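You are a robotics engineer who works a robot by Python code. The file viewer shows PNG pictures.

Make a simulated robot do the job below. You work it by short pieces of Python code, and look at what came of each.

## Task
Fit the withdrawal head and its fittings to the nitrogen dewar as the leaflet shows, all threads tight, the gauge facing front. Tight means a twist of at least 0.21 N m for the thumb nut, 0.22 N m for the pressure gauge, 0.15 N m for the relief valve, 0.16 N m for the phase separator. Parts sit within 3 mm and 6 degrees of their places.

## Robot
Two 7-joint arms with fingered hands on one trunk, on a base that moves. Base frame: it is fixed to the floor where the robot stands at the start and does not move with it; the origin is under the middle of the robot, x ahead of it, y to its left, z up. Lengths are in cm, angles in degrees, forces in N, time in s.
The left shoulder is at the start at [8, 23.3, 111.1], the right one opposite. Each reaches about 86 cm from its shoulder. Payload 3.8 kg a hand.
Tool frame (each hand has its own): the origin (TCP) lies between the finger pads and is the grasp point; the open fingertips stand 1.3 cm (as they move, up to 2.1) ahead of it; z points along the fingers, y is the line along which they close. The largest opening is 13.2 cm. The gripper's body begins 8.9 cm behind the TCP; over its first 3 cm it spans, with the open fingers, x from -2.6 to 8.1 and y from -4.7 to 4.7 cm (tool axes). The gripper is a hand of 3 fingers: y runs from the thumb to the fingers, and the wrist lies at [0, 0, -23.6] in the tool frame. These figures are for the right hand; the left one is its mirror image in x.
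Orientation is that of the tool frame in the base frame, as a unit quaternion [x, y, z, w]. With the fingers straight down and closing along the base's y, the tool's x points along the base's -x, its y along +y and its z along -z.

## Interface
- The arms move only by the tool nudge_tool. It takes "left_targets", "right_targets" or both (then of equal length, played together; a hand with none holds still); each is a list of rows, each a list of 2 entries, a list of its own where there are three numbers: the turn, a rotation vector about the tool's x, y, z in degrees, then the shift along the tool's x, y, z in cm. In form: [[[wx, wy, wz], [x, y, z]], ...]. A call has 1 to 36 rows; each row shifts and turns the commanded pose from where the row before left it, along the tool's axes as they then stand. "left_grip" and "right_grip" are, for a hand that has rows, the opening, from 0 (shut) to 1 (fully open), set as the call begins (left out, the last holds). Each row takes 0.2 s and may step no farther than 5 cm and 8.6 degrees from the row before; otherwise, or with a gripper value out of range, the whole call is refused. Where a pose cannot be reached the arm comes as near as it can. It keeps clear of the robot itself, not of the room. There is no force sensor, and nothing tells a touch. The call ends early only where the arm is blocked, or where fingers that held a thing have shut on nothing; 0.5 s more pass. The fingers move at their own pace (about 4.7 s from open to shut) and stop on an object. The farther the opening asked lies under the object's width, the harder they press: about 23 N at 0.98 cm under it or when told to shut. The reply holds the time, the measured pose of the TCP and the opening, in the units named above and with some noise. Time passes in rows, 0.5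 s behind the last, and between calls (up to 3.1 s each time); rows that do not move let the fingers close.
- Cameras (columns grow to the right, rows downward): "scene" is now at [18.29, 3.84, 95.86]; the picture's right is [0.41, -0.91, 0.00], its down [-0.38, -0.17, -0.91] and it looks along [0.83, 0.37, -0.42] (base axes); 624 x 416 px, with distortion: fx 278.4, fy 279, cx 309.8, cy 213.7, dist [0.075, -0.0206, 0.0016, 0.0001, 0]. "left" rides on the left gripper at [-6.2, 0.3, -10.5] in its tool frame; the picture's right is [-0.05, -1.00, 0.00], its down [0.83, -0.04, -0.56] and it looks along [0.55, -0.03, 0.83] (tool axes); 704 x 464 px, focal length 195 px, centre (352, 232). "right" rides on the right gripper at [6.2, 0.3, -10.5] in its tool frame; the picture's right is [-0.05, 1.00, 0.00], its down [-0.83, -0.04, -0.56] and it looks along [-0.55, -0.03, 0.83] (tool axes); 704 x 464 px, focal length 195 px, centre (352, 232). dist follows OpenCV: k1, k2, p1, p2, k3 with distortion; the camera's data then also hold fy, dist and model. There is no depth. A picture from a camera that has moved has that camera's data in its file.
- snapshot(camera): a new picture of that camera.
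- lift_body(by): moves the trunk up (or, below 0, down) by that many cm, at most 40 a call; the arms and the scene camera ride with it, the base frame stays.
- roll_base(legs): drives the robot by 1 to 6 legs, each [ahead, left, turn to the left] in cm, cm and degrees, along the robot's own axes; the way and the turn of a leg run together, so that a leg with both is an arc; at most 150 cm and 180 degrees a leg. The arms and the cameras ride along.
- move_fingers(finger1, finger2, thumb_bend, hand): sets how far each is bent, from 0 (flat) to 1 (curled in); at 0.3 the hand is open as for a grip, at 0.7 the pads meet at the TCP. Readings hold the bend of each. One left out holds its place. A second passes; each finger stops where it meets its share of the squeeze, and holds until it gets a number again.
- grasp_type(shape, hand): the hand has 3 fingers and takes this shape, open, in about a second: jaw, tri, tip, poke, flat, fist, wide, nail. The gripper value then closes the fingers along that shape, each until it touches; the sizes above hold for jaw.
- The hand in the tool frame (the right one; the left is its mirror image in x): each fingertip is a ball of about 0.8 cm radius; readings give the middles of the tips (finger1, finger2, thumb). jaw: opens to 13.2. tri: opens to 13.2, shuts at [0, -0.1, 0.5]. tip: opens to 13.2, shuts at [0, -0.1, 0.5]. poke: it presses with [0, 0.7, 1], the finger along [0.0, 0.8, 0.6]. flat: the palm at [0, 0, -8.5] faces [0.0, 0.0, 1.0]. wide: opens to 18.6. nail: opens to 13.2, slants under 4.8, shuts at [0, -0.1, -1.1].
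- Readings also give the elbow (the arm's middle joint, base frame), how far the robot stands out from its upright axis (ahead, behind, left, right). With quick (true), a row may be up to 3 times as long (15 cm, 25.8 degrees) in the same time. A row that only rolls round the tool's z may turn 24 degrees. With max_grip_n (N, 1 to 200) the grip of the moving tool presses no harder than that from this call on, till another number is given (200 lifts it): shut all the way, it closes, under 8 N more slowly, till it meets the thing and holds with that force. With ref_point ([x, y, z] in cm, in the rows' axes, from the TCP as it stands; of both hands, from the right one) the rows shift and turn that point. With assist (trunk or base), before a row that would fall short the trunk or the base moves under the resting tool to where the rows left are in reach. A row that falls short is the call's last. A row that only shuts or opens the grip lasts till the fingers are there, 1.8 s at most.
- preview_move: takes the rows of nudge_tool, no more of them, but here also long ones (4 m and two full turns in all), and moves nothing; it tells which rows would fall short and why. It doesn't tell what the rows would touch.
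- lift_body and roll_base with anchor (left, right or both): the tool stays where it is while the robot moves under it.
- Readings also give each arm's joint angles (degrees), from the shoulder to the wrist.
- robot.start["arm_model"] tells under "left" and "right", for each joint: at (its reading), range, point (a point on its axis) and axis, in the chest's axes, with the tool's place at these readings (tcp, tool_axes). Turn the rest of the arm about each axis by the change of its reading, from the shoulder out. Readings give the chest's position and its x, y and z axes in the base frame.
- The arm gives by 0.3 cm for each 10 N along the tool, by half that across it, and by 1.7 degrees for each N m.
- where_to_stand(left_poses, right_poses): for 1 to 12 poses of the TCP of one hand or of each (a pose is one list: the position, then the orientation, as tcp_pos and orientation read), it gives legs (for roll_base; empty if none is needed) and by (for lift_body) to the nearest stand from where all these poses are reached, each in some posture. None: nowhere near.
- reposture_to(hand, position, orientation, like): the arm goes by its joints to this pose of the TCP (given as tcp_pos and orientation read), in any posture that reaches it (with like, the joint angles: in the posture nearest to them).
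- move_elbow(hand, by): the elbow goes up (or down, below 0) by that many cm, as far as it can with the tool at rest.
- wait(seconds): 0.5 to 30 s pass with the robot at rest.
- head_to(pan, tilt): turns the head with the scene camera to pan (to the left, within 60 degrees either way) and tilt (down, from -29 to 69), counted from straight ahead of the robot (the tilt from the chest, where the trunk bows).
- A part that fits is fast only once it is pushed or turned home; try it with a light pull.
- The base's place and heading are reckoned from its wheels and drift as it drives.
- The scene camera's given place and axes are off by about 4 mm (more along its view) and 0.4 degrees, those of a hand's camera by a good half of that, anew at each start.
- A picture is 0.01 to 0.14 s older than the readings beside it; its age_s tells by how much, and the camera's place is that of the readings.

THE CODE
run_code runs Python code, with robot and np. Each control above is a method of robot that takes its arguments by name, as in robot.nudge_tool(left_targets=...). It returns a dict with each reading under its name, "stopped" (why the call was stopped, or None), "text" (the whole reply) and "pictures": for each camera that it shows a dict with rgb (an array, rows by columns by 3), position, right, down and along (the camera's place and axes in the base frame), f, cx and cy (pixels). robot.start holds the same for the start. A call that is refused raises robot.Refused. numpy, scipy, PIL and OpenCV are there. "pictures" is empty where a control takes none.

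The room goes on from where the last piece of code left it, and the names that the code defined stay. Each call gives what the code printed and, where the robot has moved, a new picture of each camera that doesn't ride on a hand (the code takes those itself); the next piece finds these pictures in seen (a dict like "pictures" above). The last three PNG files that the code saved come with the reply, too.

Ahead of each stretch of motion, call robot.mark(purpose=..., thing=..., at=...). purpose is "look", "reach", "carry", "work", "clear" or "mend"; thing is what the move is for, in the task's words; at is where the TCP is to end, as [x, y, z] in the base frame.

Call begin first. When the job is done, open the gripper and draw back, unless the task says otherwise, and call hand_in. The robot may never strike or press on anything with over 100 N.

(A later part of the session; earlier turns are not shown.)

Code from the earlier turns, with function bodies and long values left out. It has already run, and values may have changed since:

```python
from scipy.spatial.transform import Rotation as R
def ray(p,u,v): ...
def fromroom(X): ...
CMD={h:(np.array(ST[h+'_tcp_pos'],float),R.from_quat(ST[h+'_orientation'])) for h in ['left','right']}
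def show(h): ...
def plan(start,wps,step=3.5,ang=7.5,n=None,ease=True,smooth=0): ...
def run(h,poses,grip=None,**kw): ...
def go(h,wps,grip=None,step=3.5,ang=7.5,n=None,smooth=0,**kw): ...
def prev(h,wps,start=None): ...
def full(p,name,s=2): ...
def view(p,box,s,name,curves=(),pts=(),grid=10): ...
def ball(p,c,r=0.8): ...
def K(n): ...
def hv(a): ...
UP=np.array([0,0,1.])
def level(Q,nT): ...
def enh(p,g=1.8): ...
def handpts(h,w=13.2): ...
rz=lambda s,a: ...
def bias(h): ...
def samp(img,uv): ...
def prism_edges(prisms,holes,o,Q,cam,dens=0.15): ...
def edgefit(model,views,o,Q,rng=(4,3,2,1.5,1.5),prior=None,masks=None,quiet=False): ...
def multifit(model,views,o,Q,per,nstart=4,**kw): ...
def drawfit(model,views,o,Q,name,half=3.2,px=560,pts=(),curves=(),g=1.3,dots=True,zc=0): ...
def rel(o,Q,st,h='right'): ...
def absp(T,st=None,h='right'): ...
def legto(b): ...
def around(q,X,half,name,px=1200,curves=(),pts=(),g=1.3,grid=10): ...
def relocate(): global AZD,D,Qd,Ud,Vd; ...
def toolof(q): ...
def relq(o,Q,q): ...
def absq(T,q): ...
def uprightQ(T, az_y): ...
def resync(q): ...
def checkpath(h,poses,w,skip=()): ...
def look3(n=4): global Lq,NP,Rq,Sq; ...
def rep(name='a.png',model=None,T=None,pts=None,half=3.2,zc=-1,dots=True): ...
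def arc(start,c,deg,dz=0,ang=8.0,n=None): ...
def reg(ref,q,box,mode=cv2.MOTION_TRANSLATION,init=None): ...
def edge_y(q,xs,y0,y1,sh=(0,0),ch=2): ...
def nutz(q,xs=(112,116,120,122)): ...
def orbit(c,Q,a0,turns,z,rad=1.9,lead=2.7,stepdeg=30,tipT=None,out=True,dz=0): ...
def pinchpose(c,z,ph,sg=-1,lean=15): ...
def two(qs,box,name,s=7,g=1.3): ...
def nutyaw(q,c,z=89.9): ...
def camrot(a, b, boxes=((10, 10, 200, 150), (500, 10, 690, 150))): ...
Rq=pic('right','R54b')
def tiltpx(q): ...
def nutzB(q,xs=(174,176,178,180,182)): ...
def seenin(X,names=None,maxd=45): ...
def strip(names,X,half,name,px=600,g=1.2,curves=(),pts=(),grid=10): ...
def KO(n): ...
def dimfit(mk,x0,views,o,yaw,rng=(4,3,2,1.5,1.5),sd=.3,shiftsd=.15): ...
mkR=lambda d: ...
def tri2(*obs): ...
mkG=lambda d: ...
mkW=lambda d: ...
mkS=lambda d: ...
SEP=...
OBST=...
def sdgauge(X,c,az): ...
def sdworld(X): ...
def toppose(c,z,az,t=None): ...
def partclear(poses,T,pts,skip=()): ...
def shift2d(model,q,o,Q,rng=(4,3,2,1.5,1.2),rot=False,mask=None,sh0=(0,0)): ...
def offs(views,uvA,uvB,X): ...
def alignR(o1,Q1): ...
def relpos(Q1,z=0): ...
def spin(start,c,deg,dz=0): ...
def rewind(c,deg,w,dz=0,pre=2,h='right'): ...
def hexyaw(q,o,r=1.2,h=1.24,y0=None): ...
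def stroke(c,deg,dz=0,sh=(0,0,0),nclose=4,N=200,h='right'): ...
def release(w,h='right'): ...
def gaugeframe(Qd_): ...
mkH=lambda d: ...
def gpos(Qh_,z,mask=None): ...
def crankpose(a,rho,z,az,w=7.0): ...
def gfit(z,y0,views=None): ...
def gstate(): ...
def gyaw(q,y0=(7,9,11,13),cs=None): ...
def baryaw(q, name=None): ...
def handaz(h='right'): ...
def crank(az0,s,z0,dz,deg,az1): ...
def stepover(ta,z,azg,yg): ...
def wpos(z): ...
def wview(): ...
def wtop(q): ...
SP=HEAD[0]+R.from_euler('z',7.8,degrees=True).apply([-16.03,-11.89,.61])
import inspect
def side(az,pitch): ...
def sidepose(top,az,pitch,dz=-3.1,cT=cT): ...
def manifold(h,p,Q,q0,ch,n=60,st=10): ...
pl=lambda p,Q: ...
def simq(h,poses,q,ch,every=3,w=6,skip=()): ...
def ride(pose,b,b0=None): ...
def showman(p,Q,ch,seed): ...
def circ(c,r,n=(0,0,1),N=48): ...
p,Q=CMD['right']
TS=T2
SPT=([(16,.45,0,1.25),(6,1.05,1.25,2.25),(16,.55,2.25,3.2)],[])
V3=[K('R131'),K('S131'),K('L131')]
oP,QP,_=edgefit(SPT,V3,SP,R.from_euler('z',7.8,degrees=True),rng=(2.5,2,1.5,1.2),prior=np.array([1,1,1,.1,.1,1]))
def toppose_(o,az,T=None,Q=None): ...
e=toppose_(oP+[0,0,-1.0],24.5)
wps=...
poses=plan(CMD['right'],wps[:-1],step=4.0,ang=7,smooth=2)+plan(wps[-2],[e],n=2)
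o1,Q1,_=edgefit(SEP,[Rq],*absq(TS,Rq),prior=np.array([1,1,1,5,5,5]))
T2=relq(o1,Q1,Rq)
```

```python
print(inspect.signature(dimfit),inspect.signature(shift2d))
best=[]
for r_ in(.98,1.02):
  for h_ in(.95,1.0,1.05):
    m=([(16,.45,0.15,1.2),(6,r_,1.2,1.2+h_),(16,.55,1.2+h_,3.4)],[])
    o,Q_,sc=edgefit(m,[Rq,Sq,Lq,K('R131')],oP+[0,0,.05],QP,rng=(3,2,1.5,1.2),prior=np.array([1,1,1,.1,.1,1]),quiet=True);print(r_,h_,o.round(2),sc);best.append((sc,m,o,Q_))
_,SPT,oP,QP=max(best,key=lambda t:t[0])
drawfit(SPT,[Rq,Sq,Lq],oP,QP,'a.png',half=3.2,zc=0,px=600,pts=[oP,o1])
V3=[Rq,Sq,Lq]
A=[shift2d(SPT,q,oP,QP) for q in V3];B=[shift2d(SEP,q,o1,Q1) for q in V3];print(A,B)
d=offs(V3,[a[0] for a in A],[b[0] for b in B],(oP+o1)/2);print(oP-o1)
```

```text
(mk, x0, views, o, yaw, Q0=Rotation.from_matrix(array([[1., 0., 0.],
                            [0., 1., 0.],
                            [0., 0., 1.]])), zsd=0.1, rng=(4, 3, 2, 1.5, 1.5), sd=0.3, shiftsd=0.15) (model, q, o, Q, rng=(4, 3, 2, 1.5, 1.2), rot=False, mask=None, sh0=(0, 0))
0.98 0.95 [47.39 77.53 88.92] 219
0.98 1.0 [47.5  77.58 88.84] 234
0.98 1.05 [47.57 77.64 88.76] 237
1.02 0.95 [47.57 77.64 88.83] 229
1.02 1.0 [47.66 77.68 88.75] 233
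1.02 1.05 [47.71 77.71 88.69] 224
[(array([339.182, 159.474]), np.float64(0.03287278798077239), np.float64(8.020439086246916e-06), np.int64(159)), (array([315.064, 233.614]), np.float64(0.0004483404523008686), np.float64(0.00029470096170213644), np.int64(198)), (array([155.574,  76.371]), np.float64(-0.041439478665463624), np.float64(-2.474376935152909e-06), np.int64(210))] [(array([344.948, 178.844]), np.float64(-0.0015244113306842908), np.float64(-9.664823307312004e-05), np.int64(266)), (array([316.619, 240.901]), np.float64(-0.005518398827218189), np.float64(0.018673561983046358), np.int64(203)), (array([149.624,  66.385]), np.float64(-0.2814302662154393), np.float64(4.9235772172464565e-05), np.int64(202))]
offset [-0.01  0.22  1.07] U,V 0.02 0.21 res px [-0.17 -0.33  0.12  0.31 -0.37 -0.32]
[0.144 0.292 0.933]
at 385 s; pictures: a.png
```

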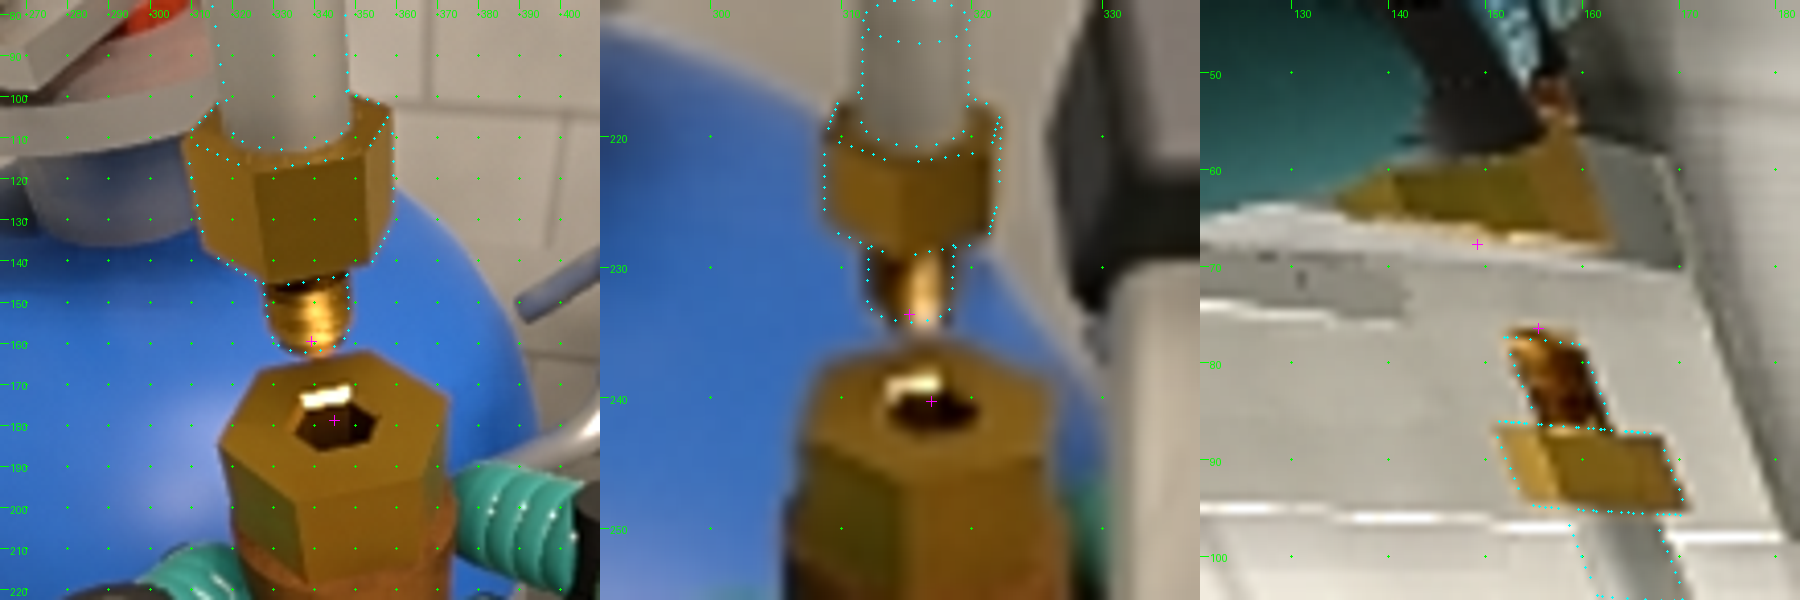

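```python
TS=(T2[0],R.from_rotvec((T2[1]*TS[1].inv()).as_rotvec()*.6)*TS[1])
p,Q=CMD['right'];top=p+Q.apply(TS[0]);Qn=level(Q,TS[1].apply(UP))
go('right',[(top+[0.02,0.23,0.85]-Qn.apply(TS[0]),Qn)],n=3);look3()
def sepoff(draw=True,mS=lambda A:A[:,2]>1.15):
    global o1,Q1
    o1,Q1,_=edgefit(SEP,[Rq],*absq(TS,Rq),prior=np.array([.1,.1,.1,2,2,5]));T2=relq(o1,Q1,Rq);print('in hand',(T2[0]-TS[0]).round(2),(T2[1]*TS[1].inv()).as_rotvec(degrees=True).round(1))
    V3=[Rq,Sq,Lq];A=[shift2d(SPT,q,oP,QP,mask=mS) for q in V3];B=[shift2d(SEP,q,o1,Q1,rng=(2,1.5,1.2)) for q in V3];print([a[0].round(1) for a in A],[b[0].round(1) for b in B])
    d=offs(V3,[a[0] for a in A],[b[0] for b in B],(oP+o1)/2)
    if draw:drawfit(SEP,V3,o1,Q1,'a.png',half=3.2,zc=0,px=600,pts=[oP,o1])
    return d
d=sepoff()
```

```text
t=385.5 right pos [47.16 77.39 85.34] y [ 0.415 -0.91  -0.002] z [ 0.853  0.39  -0.347] w 2.64 q [14.6, 6.3, -30.5, 107.7, -38.8, -57.4, 138.3] elb [14.97, 41.75, 86.46]
   tips [[1.23, 2.12, 0.49], [-1.2, 2.02, 0.55], [-0.02, -2.16, 0.42]] bend [0.62, 0.63, 0.62] err [-0.25 -0.25 -0.15] [-0.11 -0.01  0.04]
pic 137 tool [47.14 77.3  85.41] err [-0.27 -0.34 -0.08] [-0.07  0.01  0.08]
fit [47.38 77.51 88.46] axis tilt deg [-0.3 -0.1] yaw 67.4 inl 133 / 157 shift [] sd [0.01 0.01 0.01 0.11 0.12 0.7 ]
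in hand [ 0.  0. -0.] [-0.2  0.4  0.1]
[array([344.8, 175.6]), array([315.1, 233.6]), array([155.7,  76.3])] [array([345. , 178.9]), array([315., 236.]), array([154.1,  73.6])]
offset [-0.03 -0.01  0.26] U,V -0.03 -0.0 res px [-0.25 -0.71 -0.1   0.81 -0.86 -0.46]
at 386 s; pictures: scene, a.png
```

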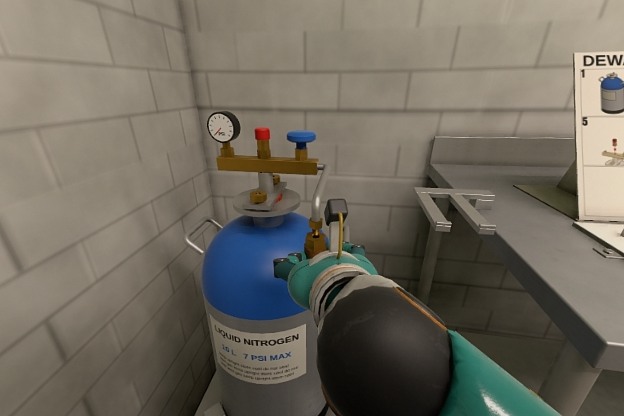

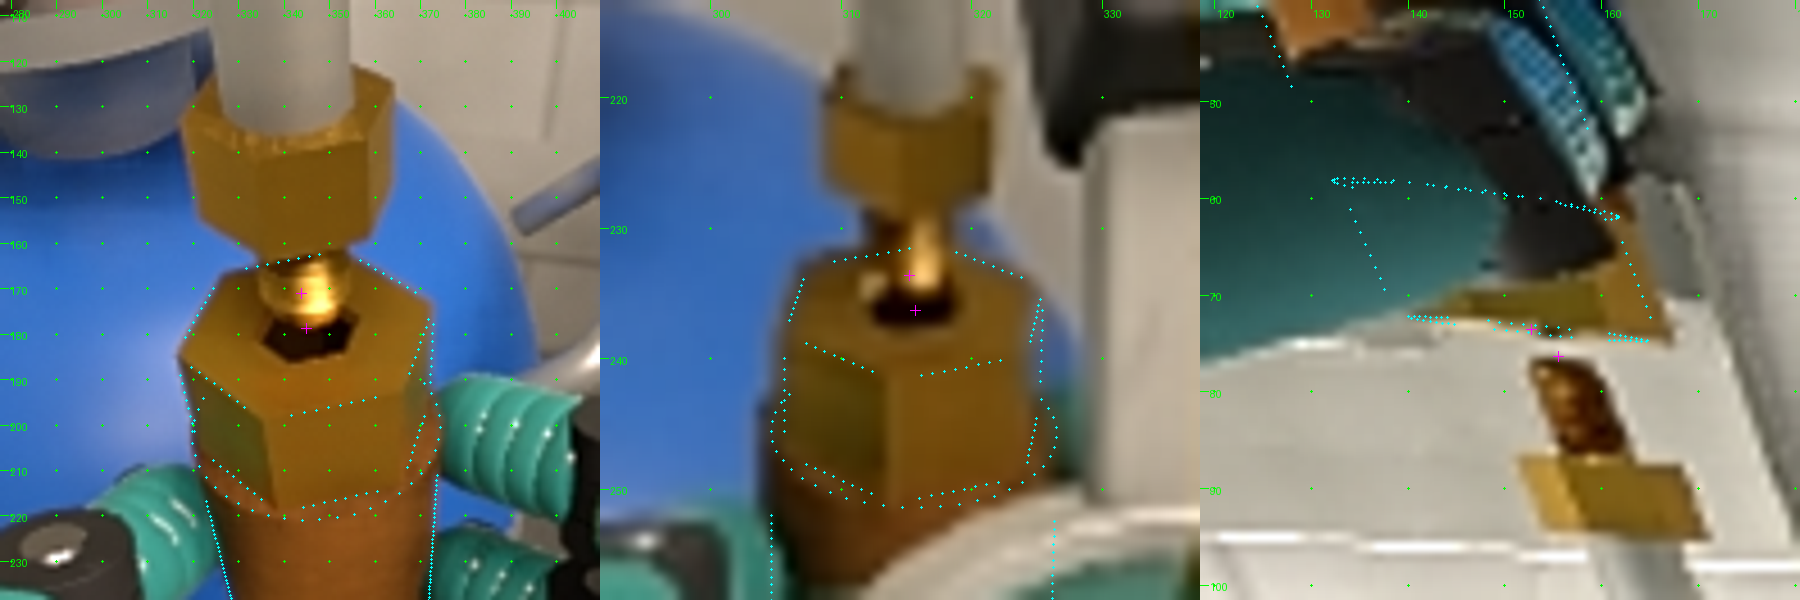

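```python
p,Q=CMD['right'];Ra=Rq;run('right',[[p+[0,0,z],Q] for z in(.25,.45,.65,.85,1.0)]);show('right');look3();d=sepoff();print(camrot(Ra,Rq))
```

```text
t=386.9 right pos [47.15 77.45 86.44] y [ 0.415 -0.91  -0.001] z [ 0.854  0.39  -0.345] w 2.64 q [15.1, 6.1, -30.2, 109.0, -37.9, -58.8, 136.7] elb [14.96, 42.05, 86.18]
   tips [[1.23, 2.12, 0.49], [-1.2, 2.02, 0.55], [-0.02, -2.16, 0.42]] bend [0.62, 0.63, 0.62] err [-0.26 -0.19 -0.05] [-0.07 -0.17  0.05]
pic 138 tool [47.23 77.38 86.52] err [-0.18 -0.27  0.03] [-0.13 -0.18  0.03]
fit [47.47 77.59 89.56] axis tilt deg [-0.4  0.2] yaw 67.9 inl 122 / 153 shift [] sd [0.02 0.01 0.02 0.12 0.13 0.73]
in hand [-0.  0.  0.] [ 0.3  0.2 -0.3]
[array([345.7, 191.3]), array([314.9, 233.5]), array([156. ,  76.2])] [array([345.1, 179. ]), array([315.2, 228.8]), array([158.3,  82.6])]
offset [-0.04  0.02 -0.76] U,V -0.04 0.02 res px [-0.16 -0.28  0.11  0.31 -0.34 -0.16]
[ 0.21 -2.04 -0.04]
at 387 s; pictures: scene, a.png
```

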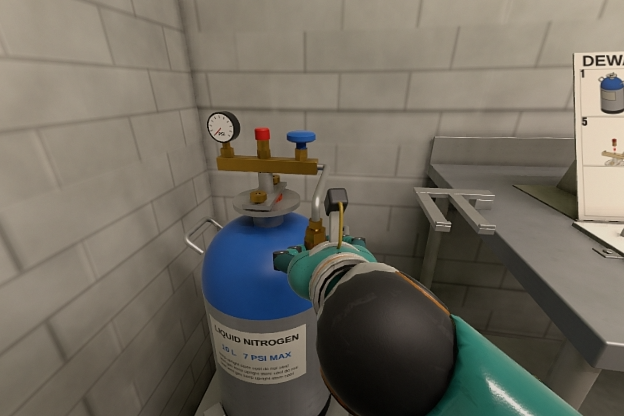

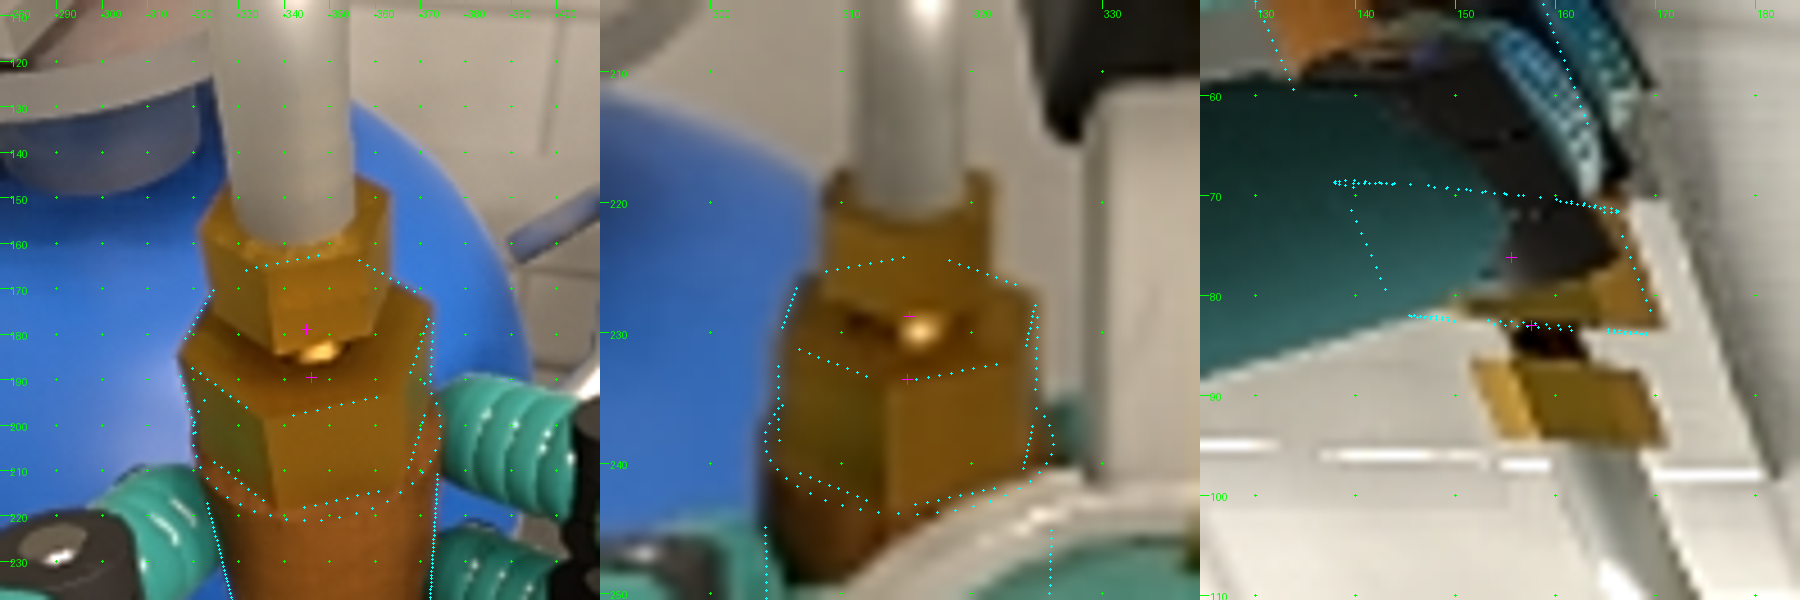

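```python
p,Q=CMD['right'];e=arc((p+[0,0,.2],Q),p+Q.apply(TS[0]),76)[-1]
robot.mark(purpose='work',thing='phase separator',at=[float(v) for v in e[0]])
run('right',[[p+[0,0,z],Q] for z in(.1,.2)],grip=0,max_grip_n=18);show('right');look3();d=sepoff()
```

```text
t=387.5 right pos [47.13 77.47 86.48] y [ 0.416 -0.909  0.001] z [ 0.852  0.389 -0.35 ] w 2.58 q [15.2, 6.0, -30.2, 109.2, -37.7, -59.2, 136.4] elb [15.01, 41.97, 86.45]
   tips [[1.23, 2.12, 0.49], [-1.2, 2.02, 0.55], [-0.02, -2.16, 0.42]] bend [0.62, 0.63, 0.62] err [-0.28 -0.17 -0.21] [-0.3   0.11  0.07]
pic 139 tool [47.21 77.49 86.51] err [-0.2  -0.15 -0.19] [-0.18  0.03 -0.01]
fit [47.49 77.69 89.49] axis tilt deg [-0.2  0.2] yaw 67.9 inl 124 / 155 shift [] sd [0.02 0.01 0.02 0.12 0.14 0.71]
in hand [-0.04  0.03  0.04] [ 0.4  0.2 -0.3]
[array([346. , 192.2]), array([314.8, 233.4]), array([155.8,  76.5])] [array([345.8, 179.3]), array([315.1, 228.8]), array([158.,  83.])]
offset [-0.07  0.02 -0.77] U,V -0.07 0.03 res px [-0.13 -0.38 -0.05  0.53 -0.45 -0.11]
at 388 s; pictures: scene, a.png
```

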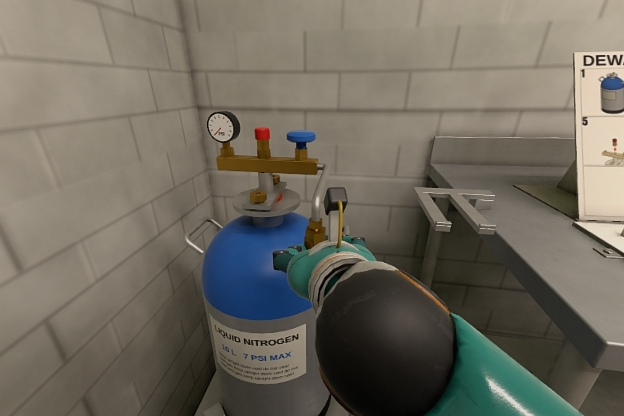

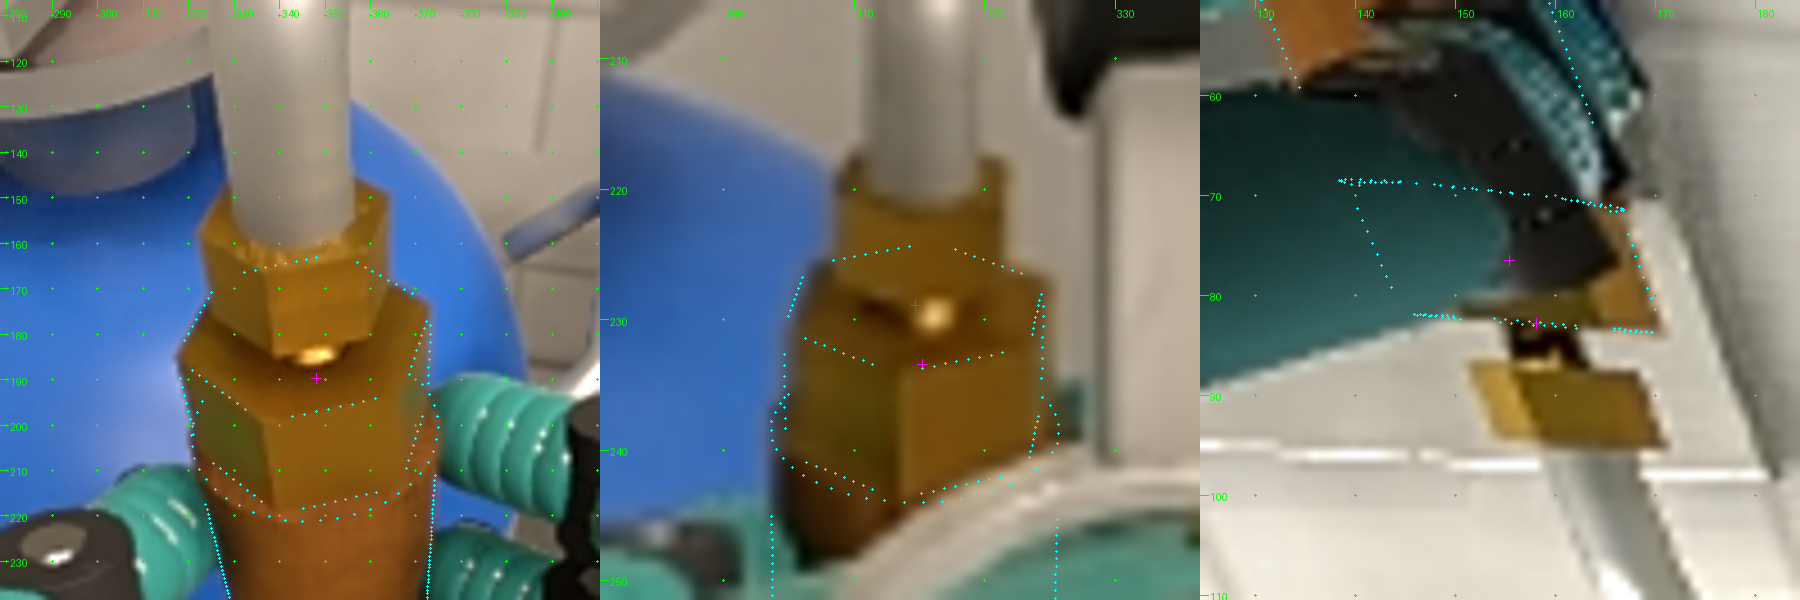

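```python
p,Q=CMD['right'];cS=p+Q.apply(TS[0]+[-.02,.02,.02]);a=arc((p,Q),cS,4,0.03,n=1);a+=arc(a[-1],cS,68,0.03,n=9);a+=arc(a[-1],cS,4,0,n=1)
checkpath('right',a,2.6);prev('right',a)
run('right',a);show('right');look3();d=sepoff()
```

```text
min clearance (np.float64(1.4), 'pipe') [np.float64(1.4), np.float64(1.4), np.float64(1.4), np.float64(1.5), np.float64(1.5), np.float64(1.5), np.float64(1.6), np.float64(1.6), np.float64(1.6), np.float64(1.7), np.float64(1.7)]
every row is in reach
right fingertips at the last pose, as now bent (base frame): [[49.4, 78.6, 87.7], [49.5, 77.8, 85.5], [45.3, 77.3, 86.6]]
t=390.3 right pos [47.8  77.04 86.58] y [0.985 0.175 0.   ] z [-0.164  0.925 -0.343] w 2.65 q [74.4, 58.9, -102.4, 83.5, 29.7, 32.4, 133.7] elb [41.27, 34.98, 114.27]
   tips [[1.23, 2.24, 0.46], [-1.19, 2.23, 0.44], [0.01, -1.97, 0.3]] bend [0.62, 0.62, 0.62] err [-0.   -0.5  -0.17] [ 0.25 -0.17 -0.41]
pic 140 tool [47.81 77.08 86.67] err [ 0.01 -0.46 -0.09] [ 0.11 -0.22 -0.39]
fit [47.8  77.35 89.69] axis tilt deg [-0.6  0. ] yaw 143.5 inl 124 / 148 shift [] sd [0.01 0.02 0.02 0.14 0.1  0.77]
in hand [-0.04  0.14 -0.03] [ 0.2 -0.2 -0.4]
[array([349. , 192.4]), array([314.8, 233.2]), array([155.7,  76.3])] [array([347.7, 179.6]), array([315.1, 228. ]), array([158.8,  84.1])]
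offset [ 0.    0.02 -0.87] U,V 0.01 0.01 res px [-0.04  0.14  0.18  0.39  0.39  0.37]
at 390 s; pictures: scene, a.png
```

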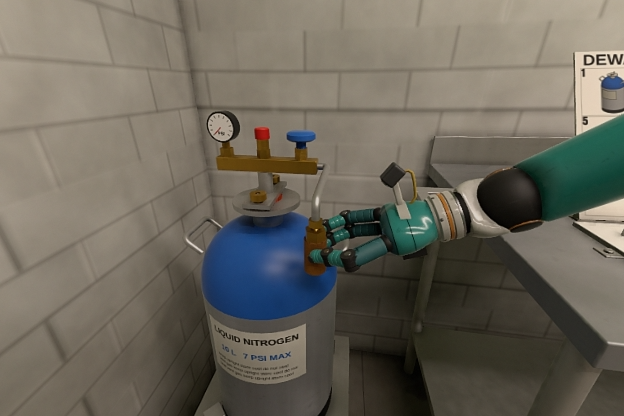

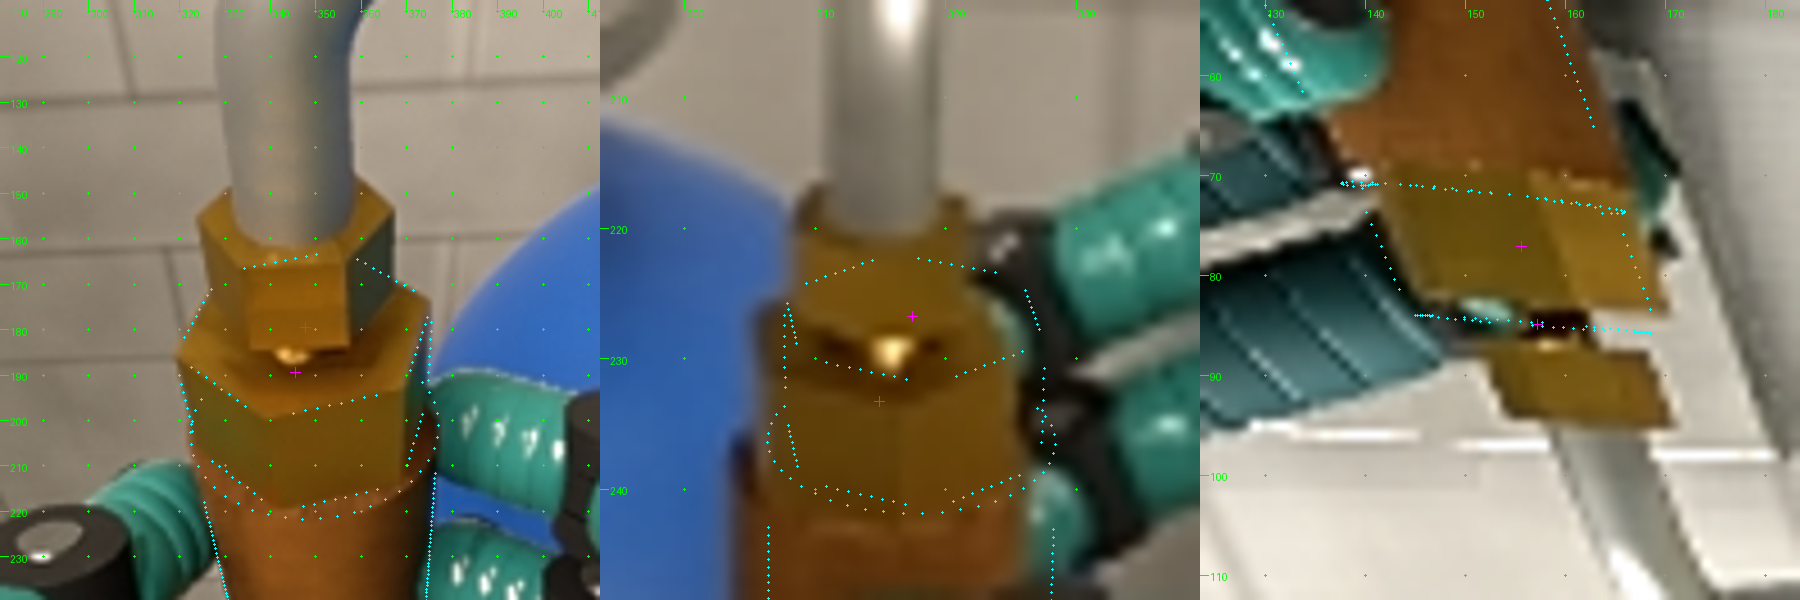

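```python
def gapL(q,cols=(164.5,168)):
    us=np.arange(cols[0],cols[1]+.01,.25);vs=np.arange(79,92,.1);out=[]
    prof=np.mean([samp(q['f64'],np.c_[np.full(len(vs),u),vs+(u-166)*.085])[:,2] for u in us],0)
    lo=(prof[:15].mean()+prof[-15:].mean())/2;g=np.gradient(prof);a=vs[g.argmax()];b=vs[g.argmin()]
    return round(a,2),round(b,2),round((prof-lo).sum()*.1,1)
print([gapL(K(f'L{i}')) for i in(138,139,140)])
p,Q=CMD['right'];run('right',[[p+Q.apply([0,.1*f,0])+[0,0,-.6*f],Q] for f in(.35,.7,1)]);show('right');look3();d=sepoff();print(gapL(Lq))
```

```text
[(np.float64(83.3), np.float64(87.2), np.float64(447.9)), (np.float64(83.6), np.float64(87.5), np.float64(443.8)), (np.float64(83.7), np.float64(87.5), np.float64(430.3))]
t=391.0 right pos [47.63 77.13 86.55] y [0.983 0.182 0.002] z [-0.171  0.925 -0.34 ] w 2.68 q [74.3, 58.4, -102.6, 82.6, 29.4, 33.3, 133.8] elb [41.36, 35.01, 114.07]
   tips [[1.23, 2.24, 0.46], [-1.22, 2.13, 0.46], [-0.03, -2.09, 0.31]] bend [0.62, 0.62, 0.62] err [-0.27 -0.42  0.4 ] [ 0.44 -0.25  0.01]
pic 141 tool [47.9  77.13 86.67] err [ 0.   -0.43  0.52] [ 0.31 -0.26 -0.04]
fit [47.87 77.38 89.75] axis tilt deg [-0.5  0.1] yaw 144.0 inl 120 / 143 shift [] sd [0.01 0.02 0.02 0.14 0.11 0.81]
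in hand [ 0.02  0.12 -0.05] [ 0.4 -0.4 -0.3]
[array([348.8, 191.2]), array([314.6, 233.4]), array([156.2,  76.5])] [array([347.4, 178.8]), array([315.4, 225.9]), array([160.1,  86.7])]
offset [-0.06  0.18 -1.07] U,V -0.03 0.19 res px [-0.48  1.39 -0.64 -0.65  1.59  1.28]
(np.float64(84.7), np.float64(87.3), np.float64(421.4))
at 391 s; pictures: scene, a.png
```

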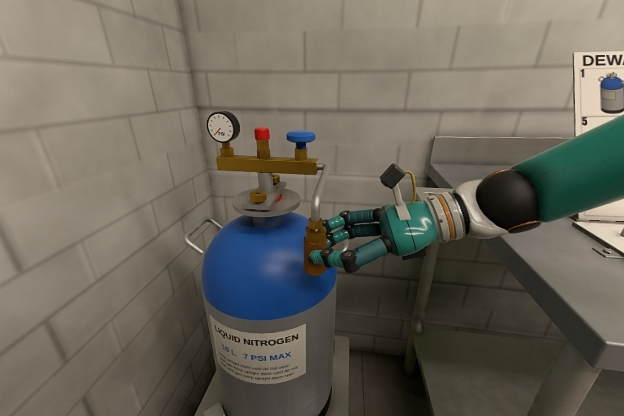

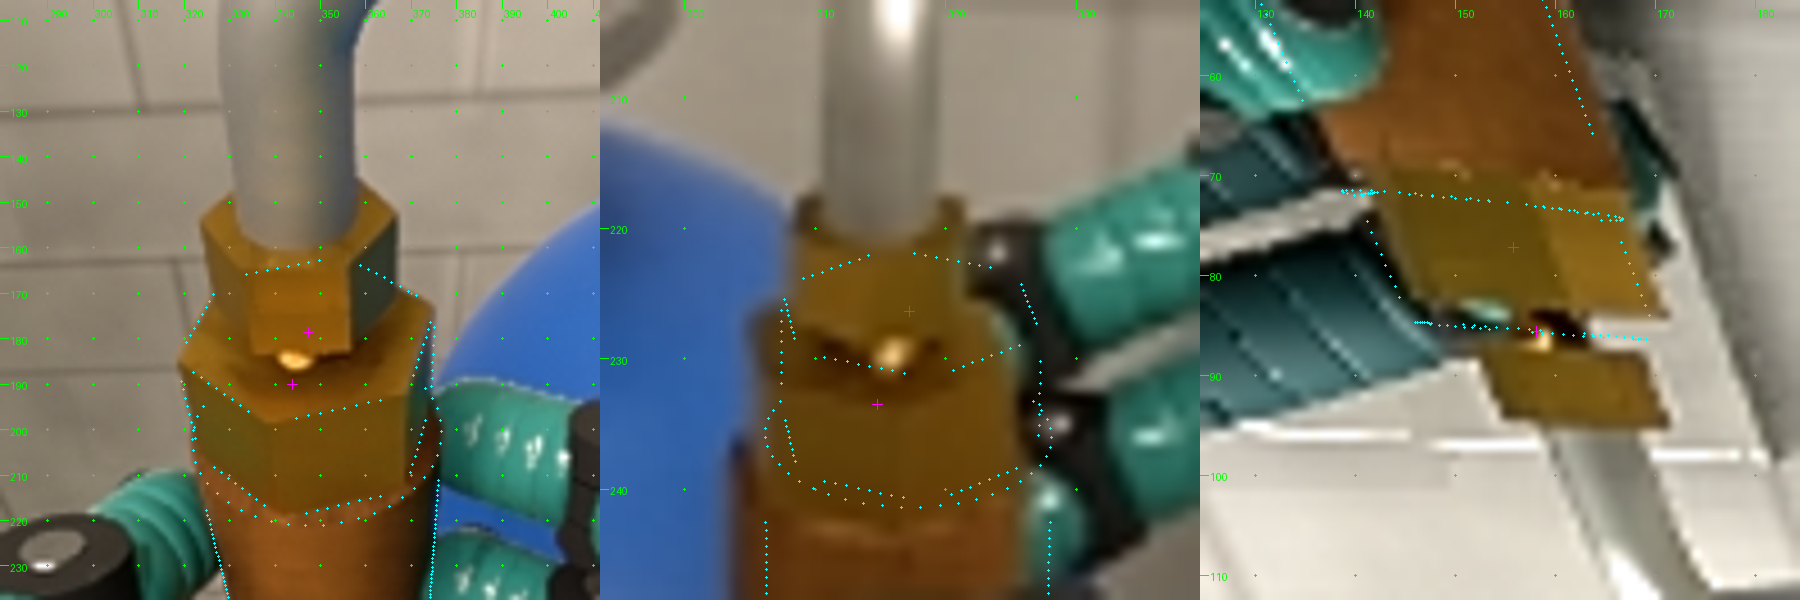

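```python
p,Q=CMD['right'];pa,Qa=toolof(Rq)
offC=np.array([-.1,-.35,0.0])   # actual minus CMD, unloaded
topS=np.array([47.55,77.6,89.6])
s0=(p+[0,0,.42],Q)
e=sidepose(topS-offC,42,0,dz=-3.6,cT=np.array([0,0,.7]))
mid=[sidepose(topS-offC,100-58*f,20*(1-f**1.6),dz=-3.05-.55*f,cT=np.array([0,0,.3+.4*f])) for f in np.linspace(0,1,9)[1:-1]]
poses=[list(s0)]*3+plan(s0,mid+[e],ang=7.5);checkpath('right',poses,4.7);r=prev('right',poses)
if 'every row is in reach' in r['text']:
    robot.mark(purpose='work',thing='phase separator',at=[float(v) for v in e[0]])
    run('right',poses,grip=4.7/13.2,max_grip_n=12);show('right');look3();print(gapL(Lq))
    o1,Q1,_=edgefit(SEP,[Rq,Sq,Lq],topS,R.from_euler('z',143.5,degrees=True),prior=np.array([.3,.3,.3,.5,.5,5]))
    p,Q=toolof(Rq);print('axis pt in tool',Q.inv().apply(o1+Q1.apply([0,0,-3.6])-p).round(2))
    drawfit(SEP,[Rq,Sq,Lq],o1,Q1,'b.png',half=5,px=600,g=1.2,zc=-2);full(enh(Rq,1.2),'a.png',2)
```

```text
min clearance (np.float64(2.3), 'pipe') [np.float64(2.7), np.float64(2.7), np.float64(2.7), np.float64(2.6), np.float64(2.4), np.float64(2.4), np.float64(2.4), np.float64(2.3), np.float64(2.3), np.float64(2.3), np.float64(2.3), np.float64(2.3), np.float64(2.3)]
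every row is in reach
right fingertips at the last pose, as now bent (base frame): [[48.7, 76.0, 87.2], [48.6, 76.1, 84.8], [45.7, 79.0, 86.0]]
t=394.2 right pos [46.87 77.06 85.88] y [ 0.673 -0.74  -0.002] z [0.74  0.673 0.002] w 4.72 q [1.8, -2.0, -12.8, 101.4, 0.4, -6.1, 86.5] elb [6.95, 41.19, 85.71]
   tips [[1.19, 3.2, 0.57], [-1.23, 3.24, 0.58], [0.01, -3.23, 0.36]] bend [0.56, 0.55, 0.55] err [-0.26 -0.42 -0.12] [ 0.18 -0.02  0.28]
pic 142 tool [46.98 77.01 85.99] err [-0.15 -0.47 -0.01] [ 0.07 -0.04  0.22]
(np.float64(83.3), np.float64(87.2), np.float64(442.0))
fit [47.56 77.39 89.41] axis tilt deg [-0.1  0.6] yaw 143.2 inl 308 / 438 shift [-1.1 -0.5 -0.1  0.3] sd [0.01 0.01 0.01 0.12 0.13 0.95]
axis pt in tool [-0.18  0.14  0.66]
at 394 s; pictures: scene, b.png, a.png
```

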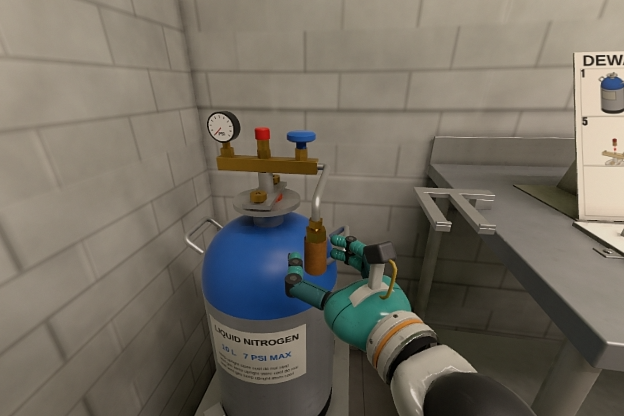

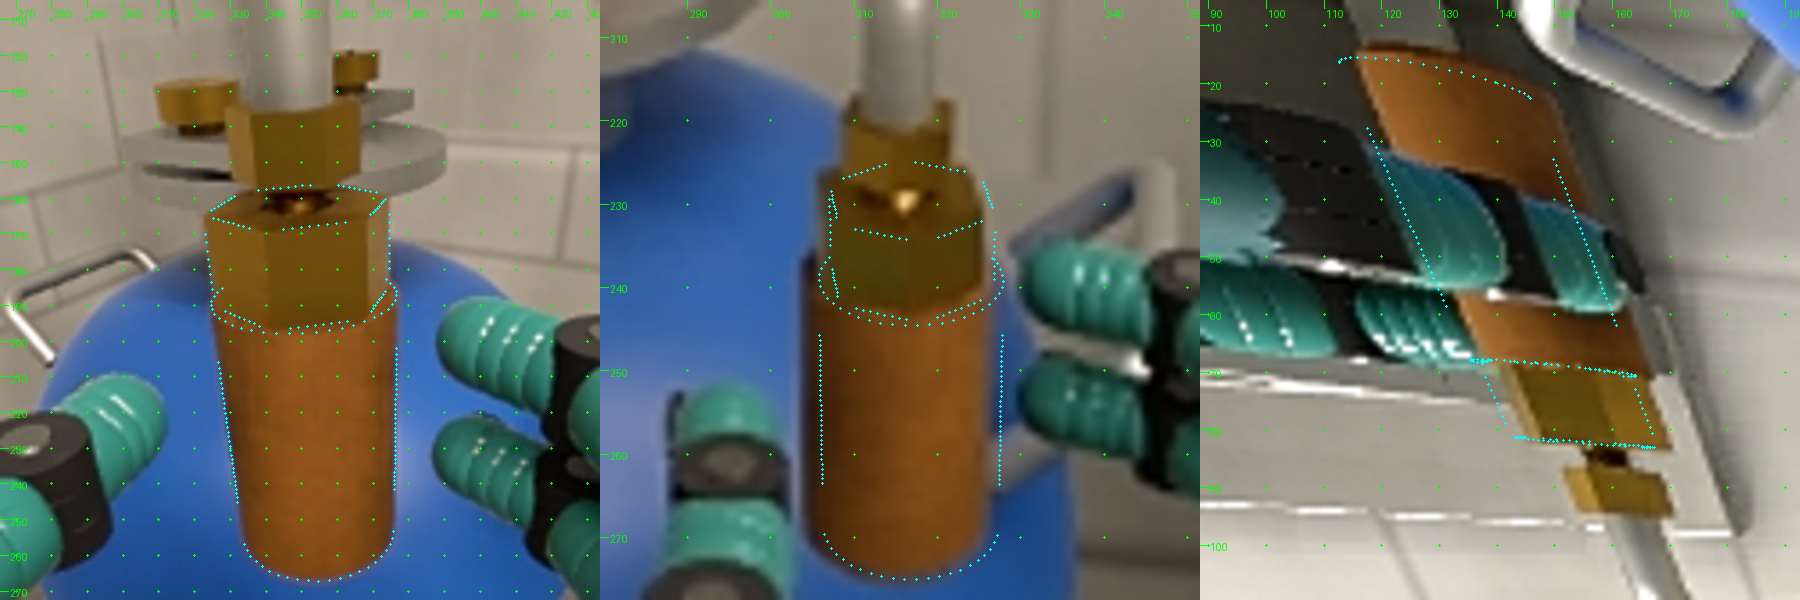

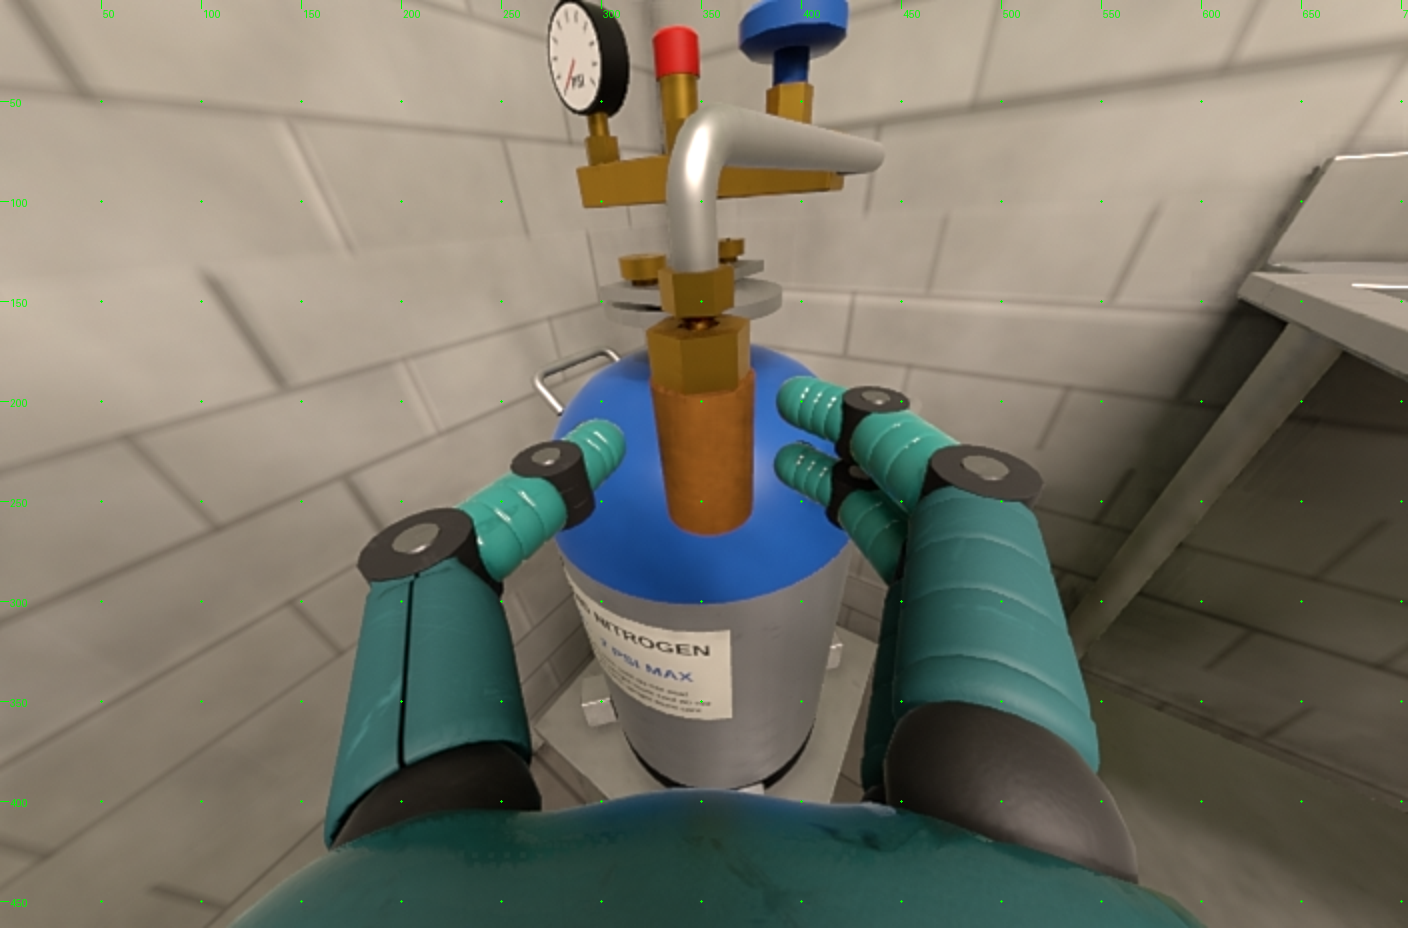

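```python
p,Q=toolof(Rq)
def ontx(q,u,v,x):
    o,d=ray(q,u,v);o=Q.inv().apply(o-p);d=Q.inv().apply(d);return (o+d*(x-o[0])/d[0]).round(2)
for x in(.8,.9,1.0,1.1):print(x,ontx(Rq,438,199,1.2+x),ontx(Rq,492.5,233.5,1.2+x),ontx(Rq,273,228,x),ontx(Rq,208,269,x))
Wt=lambda v:p+Q.apply(v)
FJ=[([1.2,3.2,.57],.8),([1.2,4.24,-1.8],.85),([1.2,4.8,-5.1],.92)];TJ=[([0,-3.23,.36],.88),([0,-3.78,-1.8],.9),([0,-5.32,-4.8],.98)]
def caps(q,J):
    out=[]
    for (a,ra),(b,rb) in zip(J[:-1],J[1:]):
        for f in np.linspace(0,1,4):out.append(ball(q,Wt(np.array(a)*(1-f)+np.array(b)*f),ra*(1-f)+rb*f))
    return out
view(enh(Rq,1.4),(170,170,540,320),4.8,'a.png',curves=caps(Rq,FJ)+caps(Rq,TJ))
view(enh(Sq,1.4),(275,222,385,318),12,'b.png',curves=caps(Sq,FJ)+caps(Sq,TJ))
```

```text
0.8 [ 2.    4.41 -1.55] [ 2.    5.21 -4.62] [ 0.8  -4.04 -1.66] [ 0.8  -5.69 -4.63]
0.9 [ 2.1   4.31 -1.76] [ 2.1   5.09 -4.76] [ 0.9  -3.96 -1.82] [ 0.9  -5.58 -4.73]
1.0 [ 2.2   4.22 -1.98] [ 2.2   4.97 -4.9 ] [ 1.   -3.87 -1.98] [ 1.   -5.47 -4.84]
1.1 [ 2.3   4.12 -2.19] [ 2.3   4.86 -5.04] [ 1.1  -3.79 -2.15] [ 1.1  -5.35 -4.95]
at 394 s; pictures: a.png, b.png
```

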